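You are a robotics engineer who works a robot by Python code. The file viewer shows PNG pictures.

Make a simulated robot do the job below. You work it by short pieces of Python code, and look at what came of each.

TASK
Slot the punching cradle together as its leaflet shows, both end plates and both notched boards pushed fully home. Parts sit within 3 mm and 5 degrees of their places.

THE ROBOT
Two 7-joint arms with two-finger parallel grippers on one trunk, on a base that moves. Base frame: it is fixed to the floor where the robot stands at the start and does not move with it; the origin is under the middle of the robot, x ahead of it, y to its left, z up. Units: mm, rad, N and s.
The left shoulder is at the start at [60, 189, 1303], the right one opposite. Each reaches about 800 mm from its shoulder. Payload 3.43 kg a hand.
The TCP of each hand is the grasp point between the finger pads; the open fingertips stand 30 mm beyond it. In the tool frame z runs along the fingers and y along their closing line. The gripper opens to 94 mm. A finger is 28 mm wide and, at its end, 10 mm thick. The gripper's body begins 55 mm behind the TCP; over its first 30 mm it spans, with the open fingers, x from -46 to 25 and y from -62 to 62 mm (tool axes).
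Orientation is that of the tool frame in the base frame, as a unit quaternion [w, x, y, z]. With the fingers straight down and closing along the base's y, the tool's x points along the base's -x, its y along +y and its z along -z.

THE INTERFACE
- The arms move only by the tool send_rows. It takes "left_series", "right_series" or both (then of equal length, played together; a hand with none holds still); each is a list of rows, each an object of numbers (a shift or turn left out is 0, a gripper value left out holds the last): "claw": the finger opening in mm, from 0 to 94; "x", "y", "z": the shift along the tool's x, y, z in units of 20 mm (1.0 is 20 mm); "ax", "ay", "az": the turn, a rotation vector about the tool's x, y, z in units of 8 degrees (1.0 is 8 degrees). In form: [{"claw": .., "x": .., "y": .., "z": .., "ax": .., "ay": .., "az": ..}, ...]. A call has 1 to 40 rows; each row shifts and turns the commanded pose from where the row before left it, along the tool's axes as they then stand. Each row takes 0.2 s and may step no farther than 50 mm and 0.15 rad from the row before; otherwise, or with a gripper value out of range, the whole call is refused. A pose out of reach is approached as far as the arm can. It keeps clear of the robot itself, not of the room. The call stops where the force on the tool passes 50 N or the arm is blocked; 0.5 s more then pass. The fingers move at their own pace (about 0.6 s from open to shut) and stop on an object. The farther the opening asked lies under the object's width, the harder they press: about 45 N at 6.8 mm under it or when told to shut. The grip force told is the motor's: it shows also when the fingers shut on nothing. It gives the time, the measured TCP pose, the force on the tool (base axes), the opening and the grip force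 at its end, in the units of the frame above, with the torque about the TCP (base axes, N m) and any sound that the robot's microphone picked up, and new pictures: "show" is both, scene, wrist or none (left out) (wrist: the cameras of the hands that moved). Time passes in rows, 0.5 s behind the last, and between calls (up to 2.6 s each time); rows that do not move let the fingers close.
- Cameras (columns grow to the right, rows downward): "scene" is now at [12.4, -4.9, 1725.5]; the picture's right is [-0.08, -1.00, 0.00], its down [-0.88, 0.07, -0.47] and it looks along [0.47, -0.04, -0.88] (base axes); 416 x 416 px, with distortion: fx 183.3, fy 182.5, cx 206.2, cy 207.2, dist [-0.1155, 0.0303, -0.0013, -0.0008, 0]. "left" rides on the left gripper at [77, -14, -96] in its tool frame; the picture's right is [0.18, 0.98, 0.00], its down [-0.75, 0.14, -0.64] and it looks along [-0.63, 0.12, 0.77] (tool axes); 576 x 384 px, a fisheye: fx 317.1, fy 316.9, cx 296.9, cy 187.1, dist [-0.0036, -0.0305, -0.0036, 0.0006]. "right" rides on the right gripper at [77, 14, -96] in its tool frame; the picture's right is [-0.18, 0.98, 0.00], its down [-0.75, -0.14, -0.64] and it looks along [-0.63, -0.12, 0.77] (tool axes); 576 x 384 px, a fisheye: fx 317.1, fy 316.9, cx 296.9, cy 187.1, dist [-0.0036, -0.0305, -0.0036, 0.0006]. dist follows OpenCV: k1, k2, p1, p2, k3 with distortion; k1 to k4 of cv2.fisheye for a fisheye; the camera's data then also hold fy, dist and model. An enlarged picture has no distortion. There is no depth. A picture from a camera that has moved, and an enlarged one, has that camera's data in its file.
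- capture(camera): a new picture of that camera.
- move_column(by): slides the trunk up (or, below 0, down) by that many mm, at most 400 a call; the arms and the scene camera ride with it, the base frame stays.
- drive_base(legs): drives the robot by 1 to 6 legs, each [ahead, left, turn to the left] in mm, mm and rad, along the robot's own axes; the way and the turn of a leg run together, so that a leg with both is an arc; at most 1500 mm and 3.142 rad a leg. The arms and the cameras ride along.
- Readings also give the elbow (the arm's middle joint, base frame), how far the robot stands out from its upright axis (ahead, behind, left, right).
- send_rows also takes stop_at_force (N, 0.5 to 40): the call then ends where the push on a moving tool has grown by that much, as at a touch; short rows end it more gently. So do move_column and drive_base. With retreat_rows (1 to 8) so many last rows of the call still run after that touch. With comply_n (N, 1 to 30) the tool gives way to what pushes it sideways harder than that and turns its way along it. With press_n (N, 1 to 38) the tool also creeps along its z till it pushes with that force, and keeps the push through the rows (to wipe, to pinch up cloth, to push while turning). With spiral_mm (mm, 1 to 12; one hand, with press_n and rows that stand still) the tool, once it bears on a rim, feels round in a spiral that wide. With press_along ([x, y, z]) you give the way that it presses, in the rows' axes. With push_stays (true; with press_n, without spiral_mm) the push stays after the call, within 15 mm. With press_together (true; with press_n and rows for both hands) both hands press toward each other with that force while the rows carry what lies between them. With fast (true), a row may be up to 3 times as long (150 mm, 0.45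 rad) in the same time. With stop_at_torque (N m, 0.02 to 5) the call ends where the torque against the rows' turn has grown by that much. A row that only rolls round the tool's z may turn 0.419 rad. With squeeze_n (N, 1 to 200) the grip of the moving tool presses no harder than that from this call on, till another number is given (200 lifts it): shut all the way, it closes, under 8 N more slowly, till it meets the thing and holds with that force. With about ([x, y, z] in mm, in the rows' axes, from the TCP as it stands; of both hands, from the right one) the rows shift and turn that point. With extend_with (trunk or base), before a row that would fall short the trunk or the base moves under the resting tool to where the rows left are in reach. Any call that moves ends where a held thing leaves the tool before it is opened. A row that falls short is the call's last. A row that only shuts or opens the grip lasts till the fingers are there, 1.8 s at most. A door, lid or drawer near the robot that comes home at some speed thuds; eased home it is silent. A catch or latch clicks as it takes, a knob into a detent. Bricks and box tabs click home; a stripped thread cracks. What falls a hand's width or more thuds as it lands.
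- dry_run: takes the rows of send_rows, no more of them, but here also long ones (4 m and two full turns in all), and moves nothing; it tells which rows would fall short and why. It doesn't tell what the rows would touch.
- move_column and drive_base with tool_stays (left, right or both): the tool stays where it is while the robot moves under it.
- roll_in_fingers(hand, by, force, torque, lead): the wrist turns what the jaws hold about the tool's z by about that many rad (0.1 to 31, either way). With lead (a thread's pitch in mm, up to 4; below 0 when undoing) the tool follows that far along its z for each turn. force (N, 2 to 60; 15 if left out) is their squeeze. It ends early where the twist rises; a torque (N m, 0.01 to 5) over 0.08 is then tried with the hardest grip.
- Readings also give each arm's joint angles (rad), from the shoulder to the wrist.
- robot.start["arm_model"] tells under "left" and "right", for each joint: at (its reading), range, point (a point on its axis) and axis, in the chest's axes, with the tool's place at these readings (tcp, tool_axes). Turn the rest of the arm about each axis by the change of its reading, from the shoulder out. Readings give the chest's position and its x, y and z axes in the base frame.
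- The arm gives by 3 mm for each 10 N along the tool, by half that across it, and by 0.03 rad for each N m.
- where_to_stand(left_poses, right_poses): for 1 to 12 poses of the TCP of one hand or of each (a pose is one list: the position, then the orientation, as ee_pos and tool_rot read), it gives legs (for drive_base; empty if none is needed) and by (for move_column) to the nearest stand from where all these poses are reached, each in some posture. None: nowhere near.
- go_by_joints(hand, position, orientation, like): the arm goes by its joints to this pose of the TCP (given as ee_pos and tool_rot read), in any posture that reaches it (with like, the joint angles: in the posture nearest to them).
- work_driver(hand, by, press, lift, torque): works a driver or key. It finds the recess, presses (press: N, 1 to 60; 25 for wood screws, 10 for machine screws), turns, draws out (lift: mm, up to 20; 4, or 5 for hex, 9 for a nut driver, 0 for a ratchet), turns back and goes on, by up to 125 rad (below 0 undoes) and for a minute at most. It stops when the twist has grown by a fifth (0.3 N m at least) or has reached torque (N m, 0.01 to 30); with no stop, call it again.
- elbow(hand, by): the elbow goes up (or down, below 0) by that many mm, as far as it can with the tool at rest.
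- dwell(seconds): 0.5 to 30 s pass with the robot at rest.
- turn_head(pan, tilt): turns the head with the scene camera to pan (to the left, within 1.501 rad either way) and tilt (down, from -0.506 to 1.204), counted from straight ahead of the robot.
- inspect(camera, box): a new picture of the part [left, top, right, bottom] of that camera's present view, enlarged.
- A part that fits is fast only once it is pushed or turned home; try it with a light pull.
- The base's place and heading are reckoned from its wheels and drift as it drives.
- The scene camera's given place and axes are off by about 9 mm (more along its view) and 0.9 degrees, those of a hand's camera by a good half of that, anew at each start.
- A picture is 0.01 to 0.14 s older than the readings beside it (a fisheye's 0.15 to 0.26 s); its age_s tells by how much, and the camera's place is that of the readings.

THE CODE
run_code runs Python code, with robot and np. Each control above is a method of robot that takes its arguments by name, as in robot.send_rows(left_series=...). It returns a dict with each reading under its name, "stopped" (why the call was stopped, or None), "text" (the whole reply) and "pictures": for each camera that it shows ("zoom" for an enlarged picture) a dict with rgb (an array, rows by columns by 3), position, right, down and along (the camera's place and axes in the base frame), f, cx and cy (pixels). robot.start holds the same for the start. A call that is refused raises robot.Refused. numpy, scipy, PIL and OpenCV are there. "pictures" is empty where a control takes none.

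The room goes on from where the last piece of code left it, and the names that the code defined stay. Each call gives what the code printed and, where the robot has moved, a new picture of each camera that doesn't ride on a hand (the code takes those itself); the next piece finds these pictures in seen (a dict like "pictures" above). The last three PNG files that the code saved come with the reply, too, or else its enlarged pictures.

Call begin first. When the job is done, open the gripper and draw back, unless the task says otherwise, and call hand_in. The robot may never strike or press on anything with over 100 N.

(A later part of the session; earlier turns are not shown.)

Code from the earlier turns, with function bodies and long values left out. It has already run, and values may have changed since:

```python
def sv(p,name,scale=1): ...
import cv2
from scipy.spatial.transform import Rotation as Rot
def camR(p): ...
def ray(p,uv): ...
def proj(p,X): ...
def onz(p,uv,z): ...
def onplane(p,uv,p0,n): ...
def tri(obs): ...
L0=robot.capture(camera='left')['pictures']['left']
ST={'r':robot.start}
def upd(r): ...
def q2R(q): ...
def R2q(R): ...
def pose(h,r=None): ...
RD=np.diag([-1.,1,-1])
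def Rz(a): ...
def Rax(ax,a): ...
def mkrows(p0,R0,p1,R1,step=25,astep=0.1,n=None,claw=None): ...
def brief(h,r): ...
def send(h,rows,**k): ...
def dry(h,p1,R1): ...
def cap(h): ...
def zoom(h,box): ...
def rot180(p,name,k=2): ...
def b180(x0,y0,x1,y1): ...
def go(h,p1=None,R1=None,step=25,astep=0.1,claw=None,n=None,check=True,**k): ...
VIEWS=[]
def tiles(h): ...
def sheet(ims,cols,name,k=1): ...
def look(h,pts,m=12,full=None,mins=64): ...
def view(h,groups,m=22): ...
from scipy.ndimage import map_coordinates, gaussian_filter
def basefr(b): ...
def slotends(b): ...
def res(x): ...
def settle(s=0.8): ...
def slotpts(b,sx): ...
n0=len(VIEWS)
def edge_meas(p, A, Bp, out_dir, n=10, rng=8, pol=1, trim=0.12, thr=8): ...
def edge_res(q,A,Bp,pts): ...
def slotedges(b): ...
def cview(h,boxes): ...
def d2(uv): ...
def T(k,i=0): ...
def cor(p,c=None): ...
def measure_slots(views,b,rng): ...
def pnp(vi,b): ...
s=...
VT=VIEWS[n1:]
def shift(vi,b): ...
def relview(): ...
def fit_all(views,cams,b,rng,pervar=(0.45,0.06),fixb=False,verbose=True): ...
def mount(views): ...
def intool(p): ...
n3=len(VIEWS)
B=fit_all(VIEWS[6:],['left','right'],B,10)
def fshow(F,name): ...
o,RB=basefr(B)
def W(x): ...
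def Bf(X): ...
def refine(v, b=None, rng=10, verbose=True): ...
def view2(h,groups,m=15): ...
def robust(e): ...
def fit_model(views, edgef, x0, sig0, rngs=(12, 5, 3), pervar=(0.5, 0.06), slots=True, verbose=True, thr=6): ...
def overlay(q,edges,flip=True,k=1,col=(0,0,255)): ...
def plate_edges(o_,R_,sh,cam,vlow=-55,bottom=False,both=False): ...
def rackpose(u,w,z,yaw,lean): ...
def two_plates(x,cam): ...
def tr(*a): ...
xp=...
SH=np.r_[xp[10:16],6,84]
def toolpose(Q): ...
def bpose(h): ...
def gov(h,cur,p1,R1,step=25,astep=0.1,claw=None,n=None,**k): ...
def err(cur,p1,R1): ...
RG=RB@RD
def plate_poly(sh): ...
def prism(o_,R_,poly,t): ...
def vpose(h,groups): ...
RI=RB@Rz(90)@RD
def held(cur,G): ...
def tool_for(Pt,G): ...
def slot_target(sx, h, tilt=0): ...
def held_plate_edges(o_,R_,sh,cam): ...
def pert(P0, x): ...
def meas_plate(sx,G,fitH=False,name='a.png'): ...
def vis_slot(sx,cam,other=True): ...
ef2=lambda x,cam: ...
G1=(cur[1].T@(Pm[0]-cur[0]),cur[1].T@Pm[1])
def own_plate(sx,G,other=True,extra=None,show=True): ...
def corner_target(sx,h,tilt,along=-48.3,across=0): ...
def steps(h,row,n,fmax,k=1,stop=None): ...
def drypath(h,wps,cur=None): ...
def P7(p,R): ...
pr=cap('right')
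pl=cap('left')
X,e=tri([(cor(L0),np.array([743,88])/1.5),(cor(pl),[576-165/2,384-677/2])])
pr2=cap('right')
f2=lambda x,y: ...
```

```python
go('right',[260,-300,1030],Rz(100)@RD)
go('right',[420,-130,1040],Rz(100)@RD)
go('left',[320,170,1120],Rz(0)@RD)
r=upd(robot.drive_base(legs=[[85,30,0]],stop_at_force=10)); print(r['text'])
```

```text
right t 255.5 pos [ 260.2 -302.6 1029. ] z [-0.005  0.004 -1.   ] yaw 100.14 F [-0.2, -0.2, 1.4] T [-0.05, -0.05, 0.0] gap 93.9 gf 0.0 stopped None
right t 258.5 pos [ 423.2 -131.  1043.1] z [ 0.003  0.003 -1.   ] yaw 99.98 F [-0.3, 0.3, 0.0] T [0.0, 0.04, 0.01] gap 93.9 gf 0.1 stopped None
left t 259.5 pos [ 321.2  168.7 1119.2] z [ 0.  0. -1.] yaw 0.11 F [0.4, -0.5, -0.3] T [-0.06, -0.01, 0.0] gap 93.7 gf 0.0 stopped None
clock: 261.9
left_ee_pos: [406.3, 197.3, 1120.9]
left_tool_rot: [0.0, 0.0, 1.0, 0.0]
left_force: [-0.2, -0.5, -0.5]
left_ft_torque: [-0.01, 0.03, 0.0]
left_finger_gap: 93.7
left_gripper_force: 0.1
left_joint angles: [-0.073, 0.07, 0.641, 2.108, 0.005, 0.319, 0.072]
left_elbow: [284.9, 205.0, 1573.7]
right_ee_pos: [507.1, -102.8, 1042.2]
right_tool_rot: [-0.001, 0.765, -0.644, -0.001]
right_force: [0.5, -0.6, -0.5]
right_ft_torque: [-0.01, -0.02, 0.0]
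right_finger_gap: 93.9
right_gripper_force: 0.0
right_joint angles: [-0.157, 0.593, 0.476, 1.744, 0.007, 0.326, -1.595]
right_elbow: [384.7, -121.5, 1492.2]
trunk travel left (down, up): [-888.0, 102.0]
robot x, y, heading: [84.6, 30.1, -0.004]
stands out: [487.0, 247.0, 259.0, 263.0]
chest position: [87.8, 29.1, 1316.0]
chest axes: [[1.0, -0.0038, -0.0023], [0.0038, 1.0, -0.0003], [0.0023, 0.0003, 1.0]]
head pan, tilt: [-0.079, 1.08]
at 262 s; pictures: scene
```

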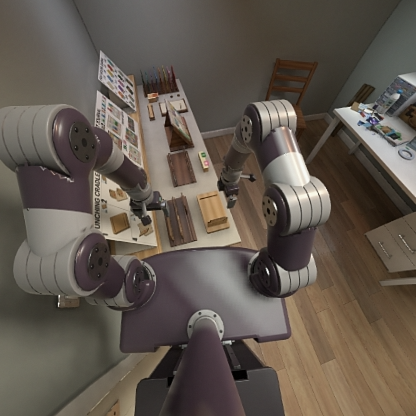

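```python
def setB(b):
    global B,o,RB,RG,RI
    B=np.array(b,float); o,RB=basefr(B); RG=RB@RD; RI=RB@Rz(90)@RD
def seated(sx,x=np.zeros(6)):
    R=RB@Rz(90); return pert((W([sx*B[4],0,SH[7]-13.9]),R),x)
def bbox(Pp): return np.array([e[0] for e in prism(*Pp,plate_poly(SH),6)])
NV=[]
for pos,yaw in [(W([20,-30,170]),120),(W([30,0,170]),170),(W([40,-10,170]),80)]:
    go('right',pos,Rz(yaw)@RD,astep=0.13); settle()
    NV.append(view2('right',[slotpts(B,1),bbox(seated(-1)),bbox(rackpose(*xp[5:10]))],m=18))
sheet([overlay(cor(t),slotedges(B)[:4]+plate_edges(*seated(-1),SH,cor(t)['position'])+plate_edges(*rackpose(*xp[5:10]),SH,cor(t)['position'])) for v in NV for t in v['tiles']],3,'a.png')
```

```text
right t 262.9 pos [ 556.1  -73.1 1015.5] z [-0.003 -0.005 -1.   ] yaw 120.1 F [0.2, 0.2, -0.1] T [-0.05, -0.02, -0.02] gap 93.9 gf 0.0 stopped None
right t 265.6 pos [ 558.5  -41.5 1010.8] z [ 0.002  0.002 -1.   ] yaw 170.36 F [-1.3, -0.5, -0.3] T [0.01, 0.01, 0.02] gap 93.9 gf 0.1 stopped None
right t 269.4 pos [ 571.1  -48.6 1014.7] z [-0.005 -0.004 -1.   ] yaw 79.86 F [0.1, 0.1, -0.4] T [0.0, 0.01, 0.04] gap 93.9 gf 0.0 stopped None
at 270 s; pictures: scene, a.png
```

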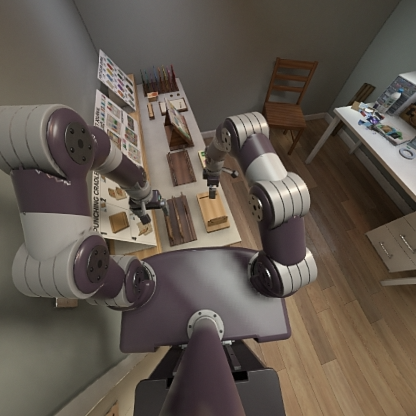

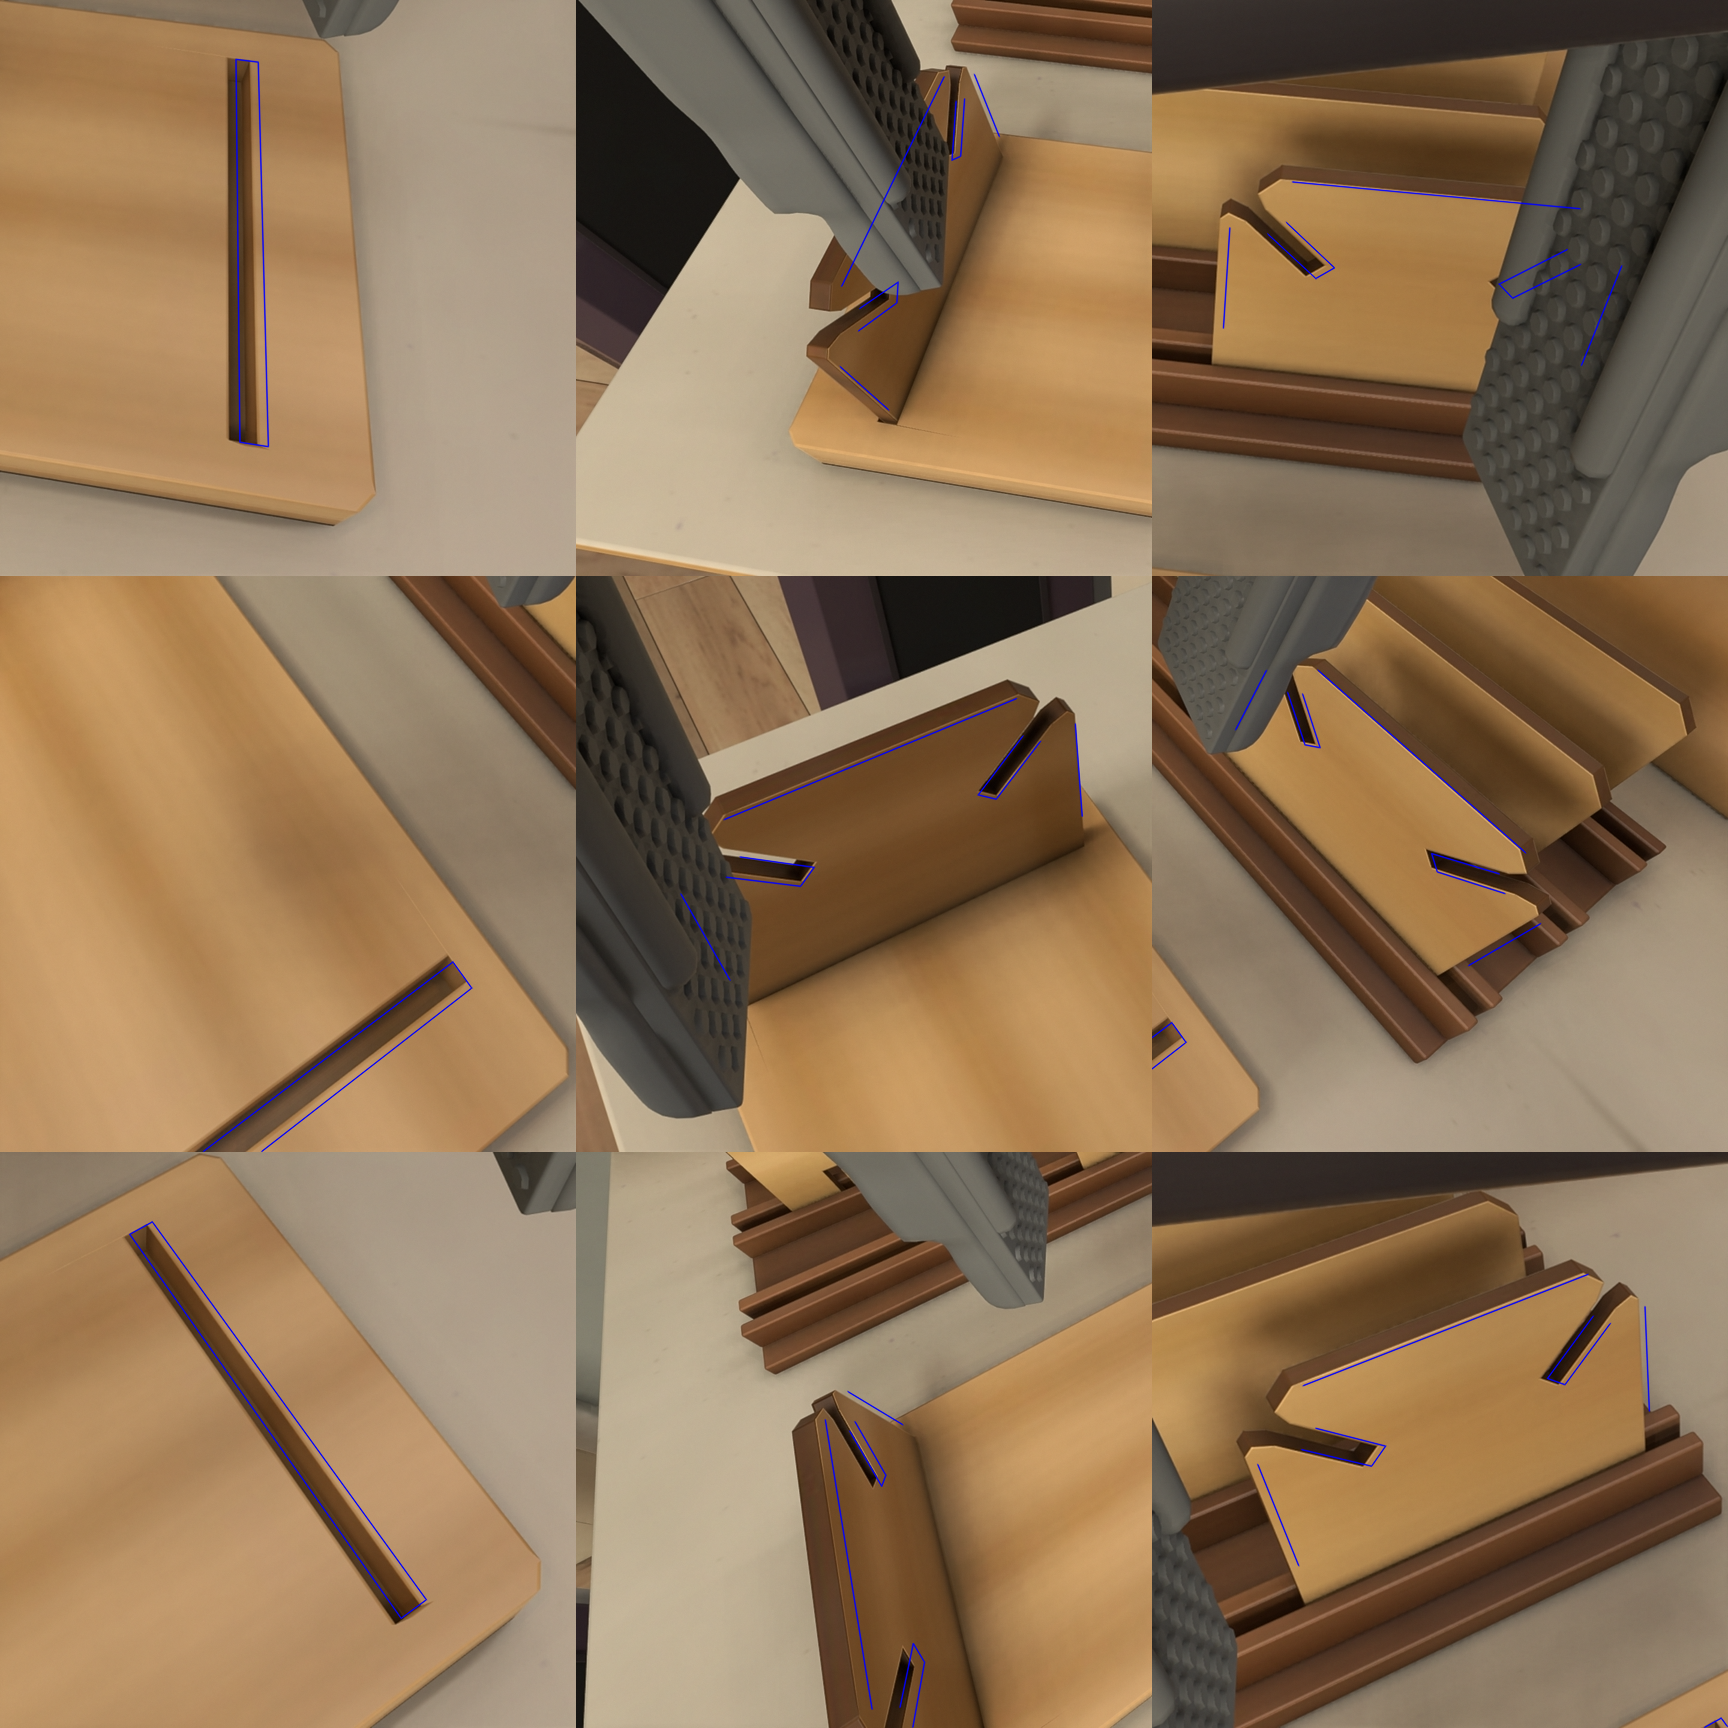

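```python
def hitbox(o_,d,lo,hi):
    with np.errstate(divide='ignore',invalid='ignore'):
        t1=(np.array(lo)-o_)/d; t2=(np.array(hi)-o_)/d
    tn=np.minimum(t1,t2).max(1); tf=np.maximum(t1,t2).min(1); return (tf>=tn)&(tf>0)
def addmask(t,gap):
    q=intool(t); H,Wd=t['rgb'].shape[:2]; gx,gy=np.meshgrid(np.arange(0,Wd,4)+1.5,np.arange(0,H,4)+1.5)
    d=ray(q,np.c_[gx.ravel(),gy.ravel()]); oo=q['position']; g=gap/2; m=np.zeros(len(d),bool)
    for lo,hi in [([-15,g-0.5,0],[15,g+12,31]),([-15,-g-12,0],[15,-g+0.5,31]),([-16,g-2,-60],[16,g+19,12]),([-16,-g-19,-60],[16,-g+2,12]),([-46,-64,-85],[27,64,-53])]:
        m|=hitbox(oo,d,lo,hi)
    t['mask']=~cv2.resize(cv2.dilate(np.uint8(m.reshape(gx.shape)),np.ones((3,3),np.uint8)),(Wd,H),interpolation=cv2.INTER_NEAREST).astype(bool)
def view2(h,groups,m=15):
    p=cap(h); T=[look(h,g,m,cor(p)) for g in groups]
    for t in T: addmask(t,ST['r'][h+'_finger_gap'])
    return dict(cam=h,full=p,tiles=T,ee=pose(h))
for v in NV:
    for t in v['tiles']: addmask(t,94)
B0=B.copy()
def ef(x,cam):
    setB(B0+np.r_[x[:4],0,0,0])
    return [(a,b,d,n,1) for a,b,d,n in slotedges(B)[:4]]+[(a,b,d,n,0 if n==8 else pol) for a,b,d,n,pol in plate_edges(*seated(-1,x[4:10]),SH,cam)]+plate_edges(*rackpose(*xp[5:10]),SH,cam)
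x=fit_model(NV,ef,np.r_[-2,0,0,0,np.zeros(6)],[3,3,1,.5,.5,.3,1,1.5,.2,.3],rngs=(10,5,3),pervar=(0.7,0.1),slots=False,thr=3)
ef(x,np.zeros(3)); print(B,[v['dx'] for v in NV]); XN=x[4:10].copy()
sheet([overlay(q,ef(x,q['position'])) for v in NV for q in v['Q']],3,'a.png',0.7)
```

```text
x [-1.798 -0.75   0.479  0.035  0.588 -0.26   0.315  0.078  0.073 -0.152] 
sd [0.437 0.449 0.392 0.059 0.128 0.095 0.223 0.075 0.085 0.054] n 315 med 0.107 inl 0.99
[527.916 -48.521 843.717  10.912  84.418  51.2     3.283] [array([-0.432,  0.052, -0.018,  0.079, -0.049, -0.019]), array([ 0.562,  0.334, -0.713, -0.035, -0.016, -0.027]), array([ 0.538, -0.438,  0.993,  0.01 , -0.097, -0.102])]
at 270 s; pictures: a.png
```

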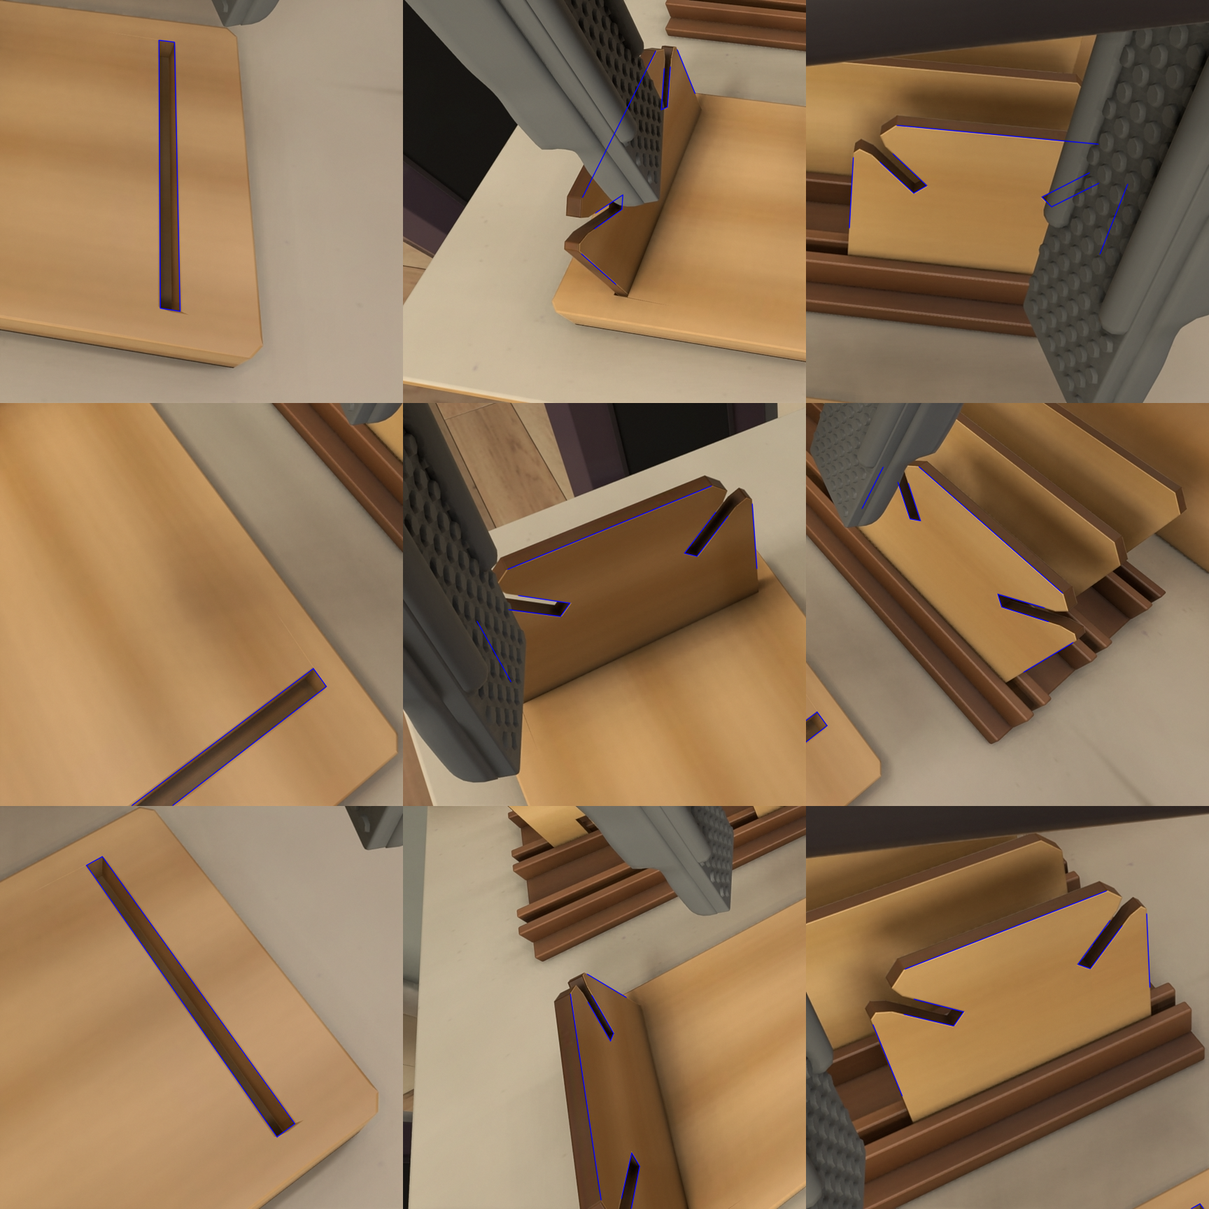

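```python
pg2=W([67.6,139.1,69.75-12]); P2=rackpose(*xp[5:10])
def tie(h,groups,edges,name=None,rngs=(12,5,3),m=15,pv=(1.0,0.12)):
    v=view2(h,groups,m); e=lambda x,cam: edges(cam)
    fit_model([v],e,[0.],[1.],rngs=rngs,pervar=pv,slots=False,thr=3,verbose=False)
    print('  tie dx',v['dx'])
    if name: sheet([overlay(q,edges(q['position']),False,1.3) for q in v['Q']],2,name)
    return toolpose(v['Q'][0]),v
farE=lambda:[(a,b,d,n,1) for a,b,d,n in slotedges(B)[:4]]
def e2(cam): return farE()+[e for i,e in enumerate(held_plate_edges(*P2,SH,cam)) if i!=2]
g2=[W([[13,139,-10],[13,139,72],[50,139,72]]),slotpts(B,1)]
go('right',W([67.6,120,160]),RG,claw=34)
gov('right',bpose('right'),pg2+[0,0,58],RG); settle()
cur,v=tie('right',g2,e2); err(cur,pg2,RG)
gov('right',cur,pg2,RG,step=12,stop_at_force=8); settle()
cur,v=tie('right',g2,e2,'a.png'); err(cur,pg2,RG)
```

```text
right t 273.2 pos [ 572.7   81.4 1006.3] z [ 0.004  0.002 -1.   ] yaw 10.9 F [-0.2, 0.4, 0.8] T [-0.02, 0.02, -0.01] gap 34.4 gf 0.1 stopped None
right t 274.5 pos [567.4 101.3 958.5] z [ 0.  0. -1.] yaw 11.14 F [0.7, 0.6, -0.5] T [-0.02, 0.01, -0.02] gap 34.4 gf 0.0 stopped None
  tie dx [ 0.026  0.029 -0.465 -0.094 -0.087 -0.062]
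  off (tool axes) mm [  1.638  -0.082 -55.94 ] deg [ 0.182  0.042 -0.114]
right t 278.0 pos [569.1 100.2 901.9] z [ 0.  0. -1.] yaw 11.14 F [0.0, -0.3, -0.4] T [0.0, 0.0, 0.01] gap 34.4 gf 0.1 stopped None
  tie dx [-1.016 -0.954 -1.662 -0.067 -0.157 -0.131]
  off (tool axes) mm [ 0.385 -1.446  0.496] deg [ 0.16  -0.024 -0.105]
at 279 s; pictures: scene, a.png
```

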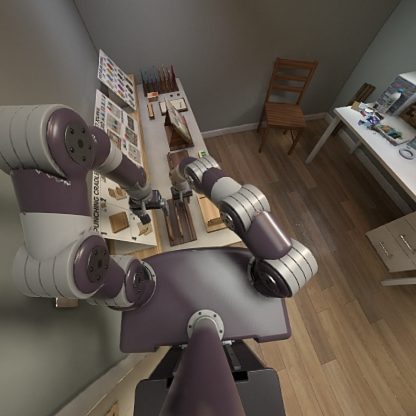

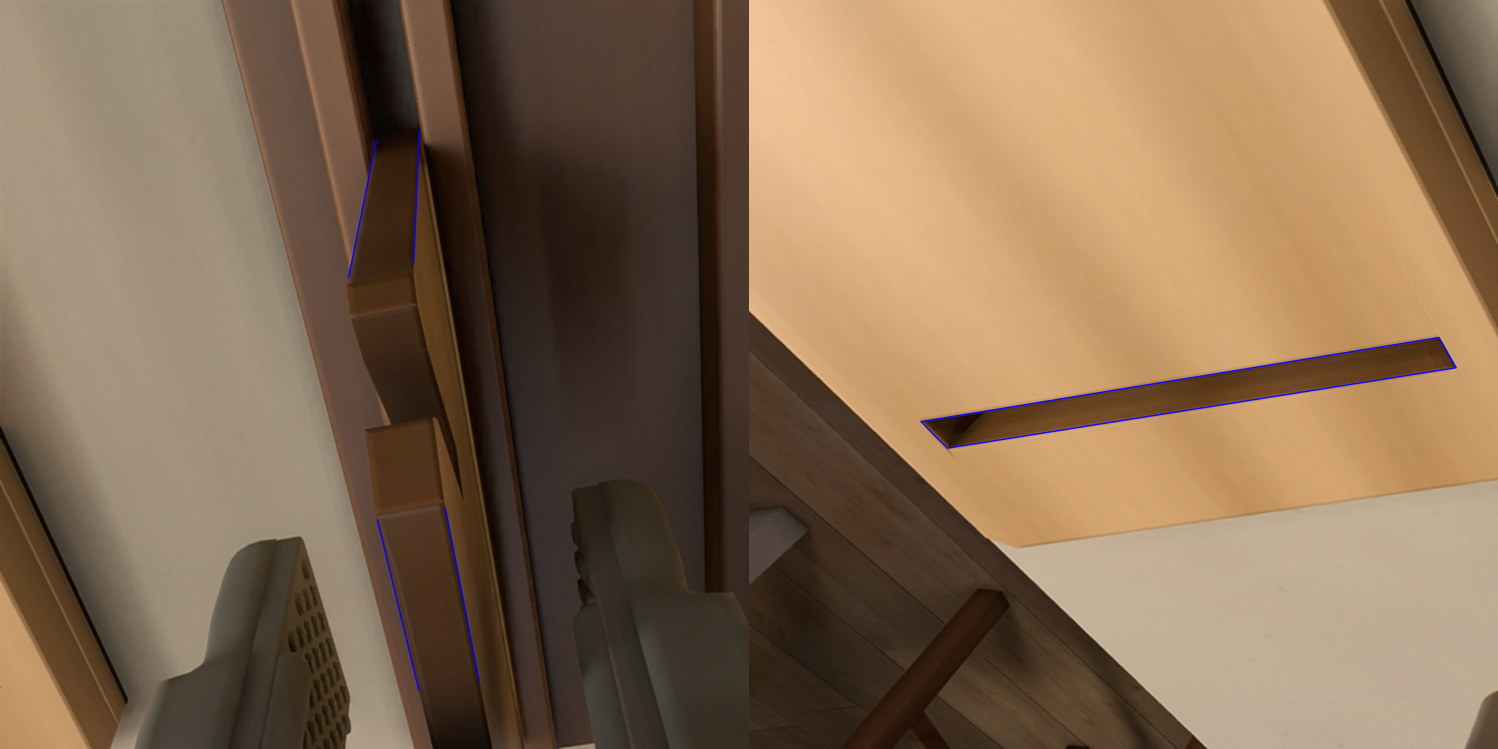

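```python
send('right',[dict(y=1.5/20,claw=16)]); settle()
cur,v=tie('right',g2,e2); d,a=err(cur,pg2,RG)
if abs(d[1]-0.3)<1.0:
    send('right',[dict(claw=0)]); settle()
    cur,v=tie('right',g2,e2,'a.png'); err(cur,pg2,RG); print(ST['r']['right_force'])
    G2=(cur[1].T@(P2[0]-cur[0]),cur[1].T@P2[1]); print(G2)
    gov('right',cur,cur[0]+[0,0,30],cur[1],step=8,stop_at_force=15)
    go('right',cur[0]+[0,0,110],cur[1])
```

```text
right t 279.4 pos [569.8 101.6 900.6] z [ 0.    -0.002 -1.   ] yaw 11.14 F [0.5, -0.3, 0.5] T [0.0, -0.01, -0.02] gap 16.2 gf 0.1 stopped None
  tie dx [-1.865  0.035 -0.645 -0.01  -0.063 -0.018]
  off (tool axes) mm [ 0.138 -0.2    0.319] deg [ 0.186  0.051 -0.092]
right t 280.8 pos [569.7 101.5 900.7] z [ 0.    -0.002 -1.   ] yaw 11.14 F [-0.3, 0.4, 0.3] T [0.01, -0.02, -0.02] gap 9.3 gf 45.2 stopped None
  tie dx [-0.961  0.106 -1.201 -0.013 -0.249 -0.012]
  off (tool axes) mm [ 0.411  0.335 -0.187] deg [0.342 0.123 0.025]
[0.7, -0.3, -0.2]
(array([ -0.383,  -0.369, -11.659]), array([[-1.   , -0.001,  0.002],
       [-0.001,  1.   , -0.005],
       [-0.002, -0.005, -1.   ]]))
right t 283.3 pos [568.3 102.9 931.5] z [-0.002 -0.    -1.   ] yaw 11.02 F [0.2, -0.7, -0.8] T [0.0, 0.01, 0.0] gap 9.3 gf 45.5 stopped None
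right t 284.8 pos [ 568.2   99.3 1010.9] z [ 0.006 -0.003 -1.   ] yaw 10.91 F [-0.6, -0.2, -0.5] T [0.0, 0.01, 0.0] gap 9.3 gf 45.0 stopped None
at 285 s; pictures: scene, a.png
```

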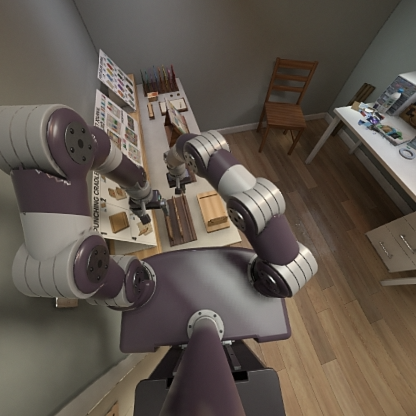

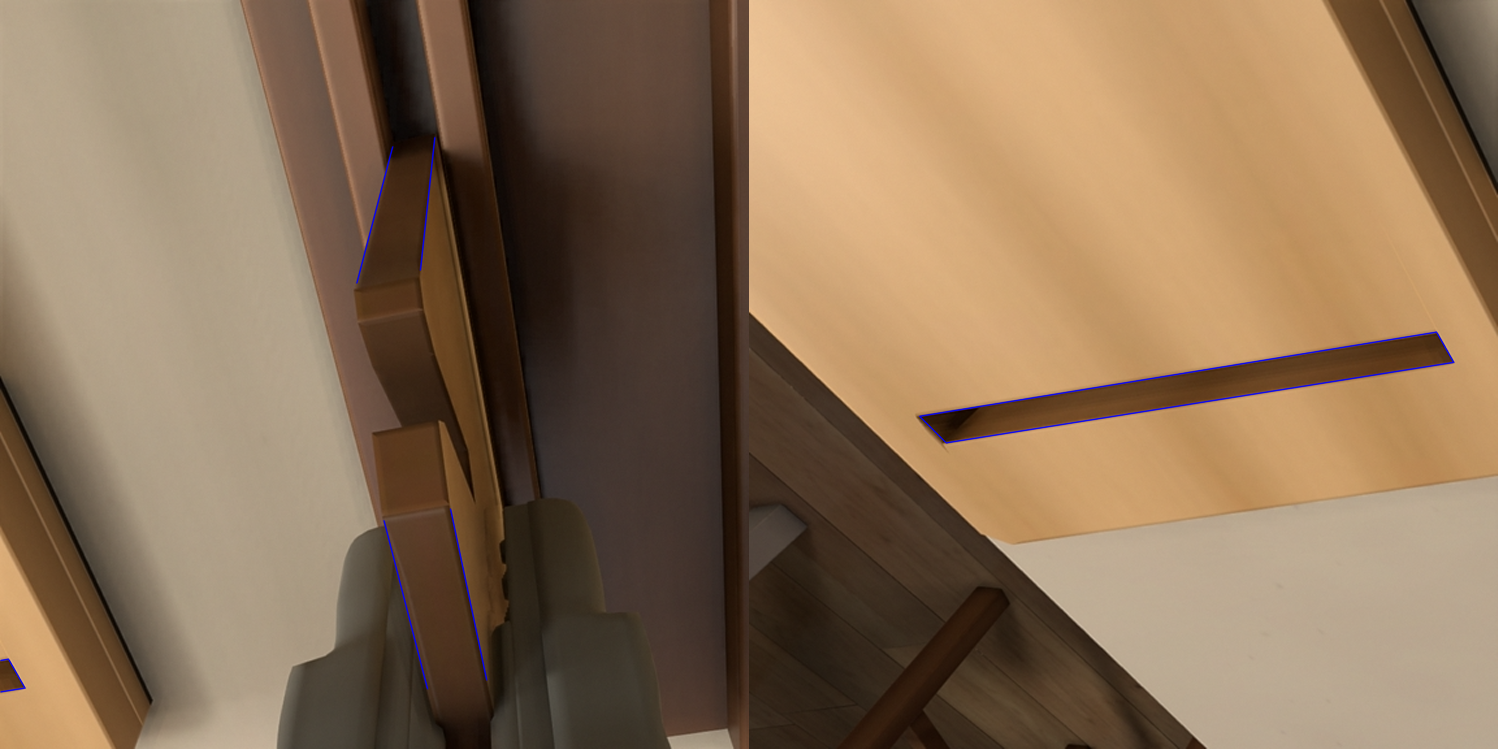

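```python
go('right',W([B[4],0,165]),RI)
go('right',W([B[4],0,105]),RI)
go('left',W([-60,150,185]),Rz(-42)@RD); settle()
G2=(np.array([G2[0][0],G1[0][1],G2[0][2]]),G1[1].copy())
gov('right',bpose('right'),*tool_for(slot_target(1,5),G2),step=12,stop_at_force=6); settle()
cr=bpose('right'); Ph=held(cr,G2)
ownpts=Ph[0]+np.array([[-54,0,-88],[-52,0,-10],[-10,0,-84],[-30,0,0]])@Ph[1].T
vr=view2('right',[ownpts,bbox(seated(-1,XN))])
vl=view2('left',[np.r_[bbox(Ph),slotpts(B,1)],bbox(seated(-1,XN))],m=6)
vr['tiles'][0].pop('mask')
def nearE(cam): return [(a,b,d,n,0 if n==8 else pol) for a,b,d,n,pol in plate_edges(*seated(-1,XN),SH,cam)]
ef=lambda x,cam: held_plate_edges(*pert(Ph,x),SH,cam)+vis_slot(1,cam,False)+nearE(cam)
sheet([overlay(cor(t),ef(np.zeros(8),cor(t)['position']),t['cam']=='left',1.3) for t in vr['tiles']+vl['tiles']],2,'a.png')
```

```text
right t 288.3 pos [ 611.9  -31.6 1010.8] z [-0.004  0.001 -1.   ] yaw 100.71 F [-0.2, -0.5, 0.1] T [0.0, 0.03, -0.01] gap 9.3 gf 45.0 stopped None
right t 290.1 pos [612.1 -32.8 947.6] z [ 0.004 -0.001 -1.   ] yaw 101.28 F [-0.5, -0.9, -1.0] T [-0.03, -0.02, 0.01] gap 9.3 gf 45.3 stopped None
left t 292.5 pos [ 439.7   88.3 1029.8] z [-0.003 -0.001 -1.   ] yaw -42.2 F [1.1, -0.4, 0.0] T [0.03, 0.01, -0.01] gap 93.7 gf 0.0 stopped None
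right t 294.7 pos [613.1 -32.6 924.3] z [ 0.004  0.002 -1.   ] yaw 101.28 F [0.6, -0.1, -0.2] T [0.0, -0.03, -0.01] gap 9.3 gf 44.9 stopped None
at 296 s; pictures: scene, a.png
```

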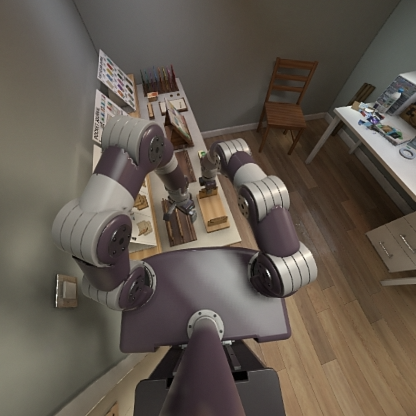

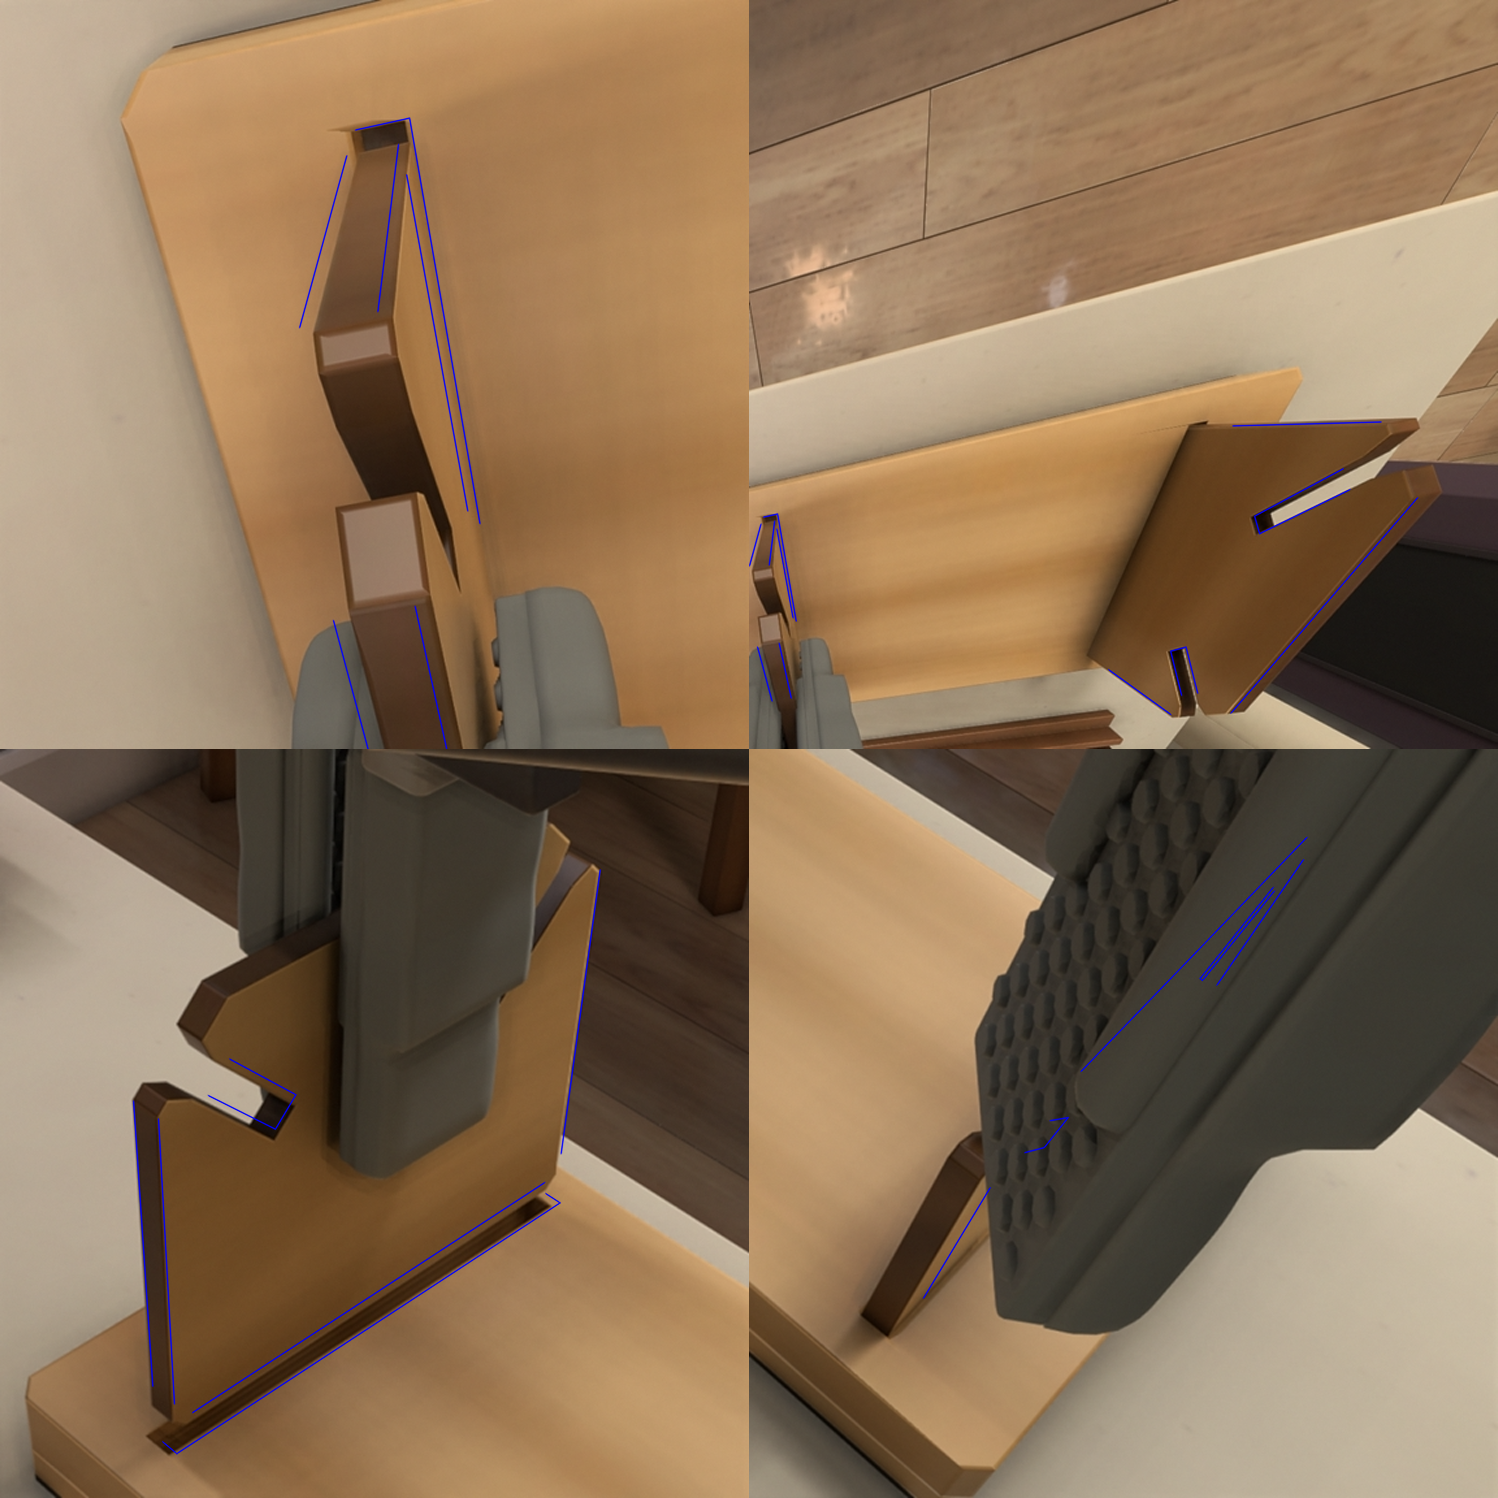

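```python
_em=edge_meas
def edge_meas(p,A,Bp,out_dir,n=10,rng=8,pol=1,trim=0.12,thr=8):
    if pol==2:   # wood -> grey: use blue minus red
        if 'gb' not in p:
            im=np.asarray(p['rgb'],float); gb=gaussian_filter(200*(im[...,2]+5)/(im[...,0]+5),0.8)
        else: gb=p['gb']
        q=dict(p); q['g']=gb
        return _em(q,A,Bp,out_dir,n,rng,1,trim,thr)
    return _em(p,A,Bp,out_dir,n,rng,pol,trim,thr)
def outline(cam,L,Wd):
    c=Bf(cam); E=[]
    for s_ in(-1,1):
        if s_*c[0]<L-8: E.append((W([s_*L,-Wd+8,0]),W([s_*L,Wd-8,0]),RB@[s_,0,0],10,2))
        if s_*c[1]<Wd-8:
            E.append((W([-L+8,s_*Wd,0]),W([0,s_*Wd,0]),RB@[0,s_,0],10,2)); E.append((W([0,s_*Wd,0]),W([L-8,s_*Wd,0]),RB@[0,s_,0],10,2))
    return E
Bn=B.copy(); setB(B0)
vs=[VT[-1],VIEWS[n3],VIEWS[n3+3],VIEWS[n0+1]]
for v_ in vs: refine(v_,verbose=False)
q=VT[-1]['Q'][1]; print(Bf(onz(q,np.array([[495,140],[367,641],[348,655]])/1.2,B[2])))
xo=fit_model(vs,lambda x,cam:outline(cam,*x),[112,62],[3,3],rngs=(14,6,3),thr=3)
setB(Bn)
sheet([overlay(q,[],False) for v_ in vs[:1] for q in v_['Q']],2,'a.png')
```

```text
[[-114.189  -57.373    0.   ]
 [-114.063   57.41     0.   ]
 [-110.011   61.783    0.   ]]
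x [114.278  61.747] 
sd [0.02  0.022] n 388 med 0.076 inl 1.0
at 296 s; pictures: a.png
```

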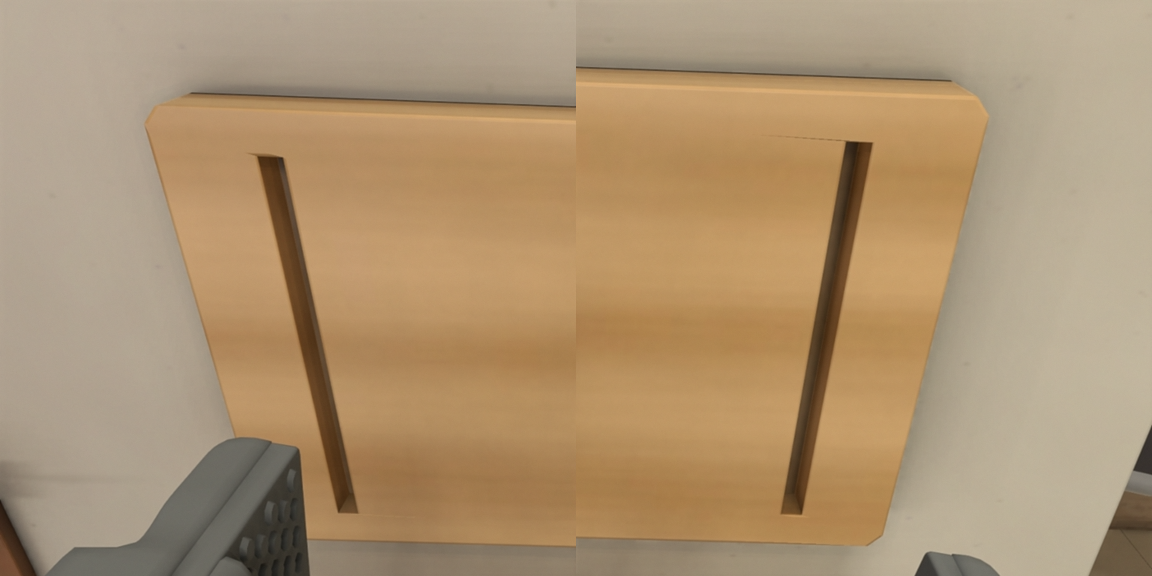

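```python
BL,BW=xo
Ph=held(toolpose(cor(vr['tiles'][0])),G2)
def envE(cam,own):
    E=vis_slot(1,cam,False)
    if own: E=E[1:]
    return E+nearE(cam)+outline(cam,BL,BW)
ef=lambda x,cam: held_plate_edges(*pert(Ph,x),SH,cam)+envE(cam,Bf(cam)[1]<0)
x=fit_model([vr,vl],ef,np.zeros(6),[2,1,1.5,.3,.4,.3],rngs=(9,5,3),pervar=(1.2,0.12),slots=False,thr=3)
print(vr['dx'],vl['dx'])
Pm=pert(Ph,x); err((Pm[0]-Pm[1]@[0,0,SH[7]],Pm[1]),W([B[4],0,0]),RB@Rz(90))
cur=toolpose(vr['Q'][0]); G2n=(cur[1].T@(Pm[0]-cur[0]),cur[1].T@Pm[1]); print(G2n)
sheet([overlay(q,ef(x,q['position']),q['cam']=='left',1.3) for q in vr['Q']+vl['Q']],2,'a.png')
```

```text
x [ 0.109  0.689  0.225 -0.014 -0.195  0.036] 
sd [0.072 0.058 0.089 0.05  0.056 0.059] n 221 med 0.128 inl 0.89
[ 0.755  0.16  -0.344  0.052 -0.013 -0.068] [-0.874  0.129 -1.776 -0.021 -0.103 -0.077]
  off (tool axes) mm [0.076 1.227 6.481] deg [-0.039  0.107  0.151]
(array([ -0.244,  -0.426, -11.593]), array([[-1.   , -0.002,  0.   ],
       [-0.002,  1.   , -0.002],
       [-0.   , -0.002, -1.   ]]))
at 296 s; pictures: a.png
```

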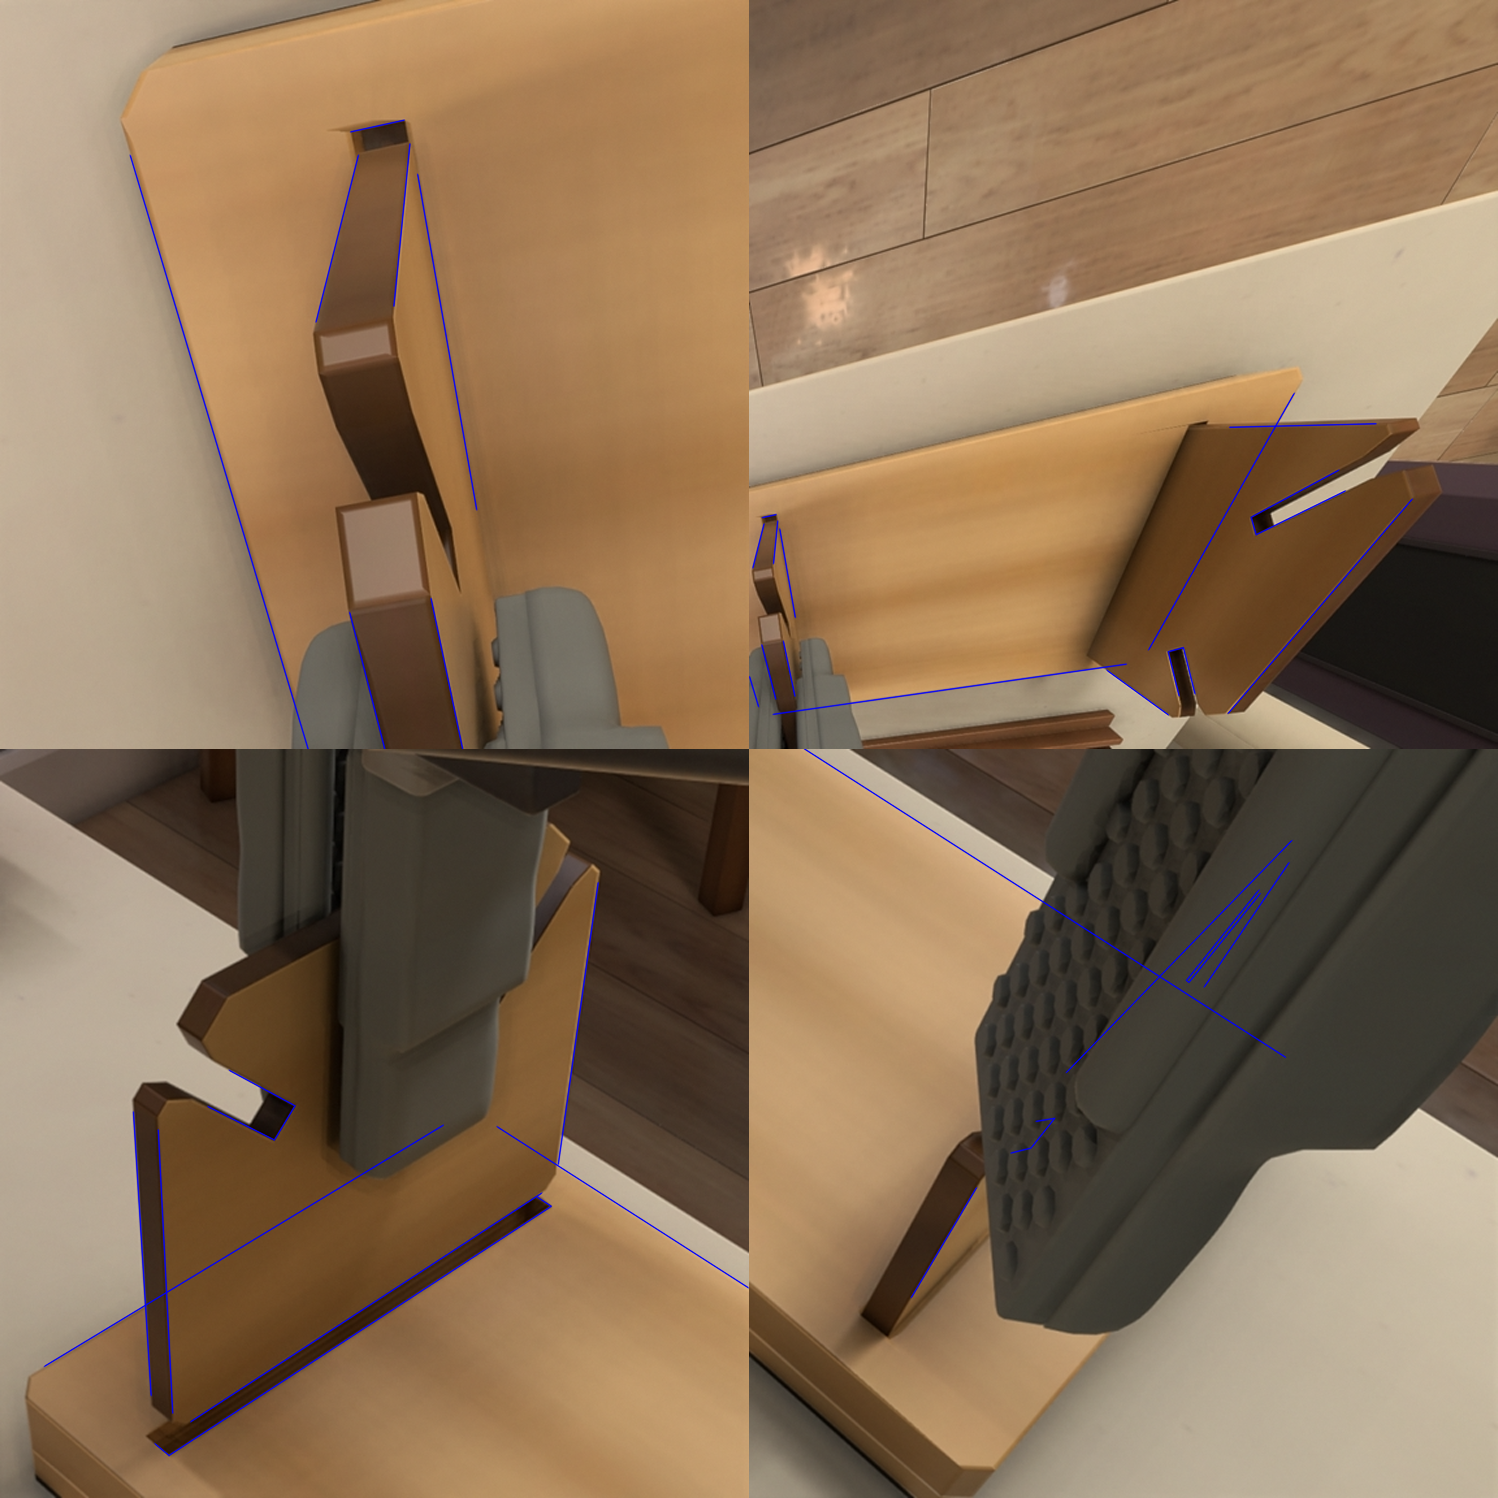

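```python
G2=G2n
def own2():
    p=cap('right'); Ph=held(toolpose(cor(p)),G2)
    ownpts=Ph[0]+np.array([[-54,0,-88],[-52,0,-10],[-10,0,-84],[-30,0,0]])@Ph[1].T
    def E(cam): return vis_slot(1,cam,False)[1:]+nearE(cam)+[e for e in outline(cam,BL,BW) if Bf(e[0])[0]>-BL+1]
    cur,v=tie('right',[ownpts,bbox(seated(-1,XN))],E)
    Ph=held(cur,G2); cs=[Bf(Ph[0]+Ph[1]@[u,0,-SH[7]])-[B[4],0,0] for u in(-48.6,48.6)]
    print('corners (across,along,up)',cs[0],cs[1],'rot',np.degrees(Rot.from_matrix((RB@Rz(90)).T@Ph[1]).as_rotvec()))
    sheet([overlay(q,E(q['position'])+held_plate_edges(*Ph,SH,q['position']),False,1.3) for q in v['Q']],2,'a.png')
    return cur,cs
Pt=corner_target(1,2,2.5,-47.8)
gov('right',cur,*tool_for(Pt,G2),n=3,stop_at_force=4); settle(); cur,cs=own2()
for i in range(4):
    if abs(cs[0][0])<0.2 and abs(cs[0][1]+47.8)<0.9: break
    d=RB@(np.array([0,-47.8,2])-cs[0])
    gov('right',cur,cur[0]+d,cur[1],stop_at_force=4); settle(); cur,cs=own2()
```

```text
right t 296.4 pos [612.3 -32.8 919.8] z [-0.003  0.044 -0.999] yaw 100.72 F [0.2, -0.3, -2.2] T [0.0, 0.0, 0.02] gap 9.3 gf 44.9 stopped None
  tie dx [ 1.41   0.829 -0.992  0.173 -0.026 -0.008]
corners (across,along,up) [ -1.328 -46.84    1.283] [-0.756 50.264  5.562] rot [-0.104 -2.523 -0.34 ]
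right t 297.8 pos [613.1 -35.3 920.4] z [-0.003  0.044 -0.999] yaw 100.72 F [-0.1, -0.6, -0.6] T [0.01, -0.01, -0.03] gap 9.3 gf 45.3 stopped None
  tie dx [ 1.534  0.242 -1.468  0.146 -0.003  0.035]
corners (across,along,up) [  0.119 -48.028   1.727] [ 0.674 49.077  5.988] rot [-0.093 -2.512 -0.329]
at 299 s; pictures: scene, a.png
```

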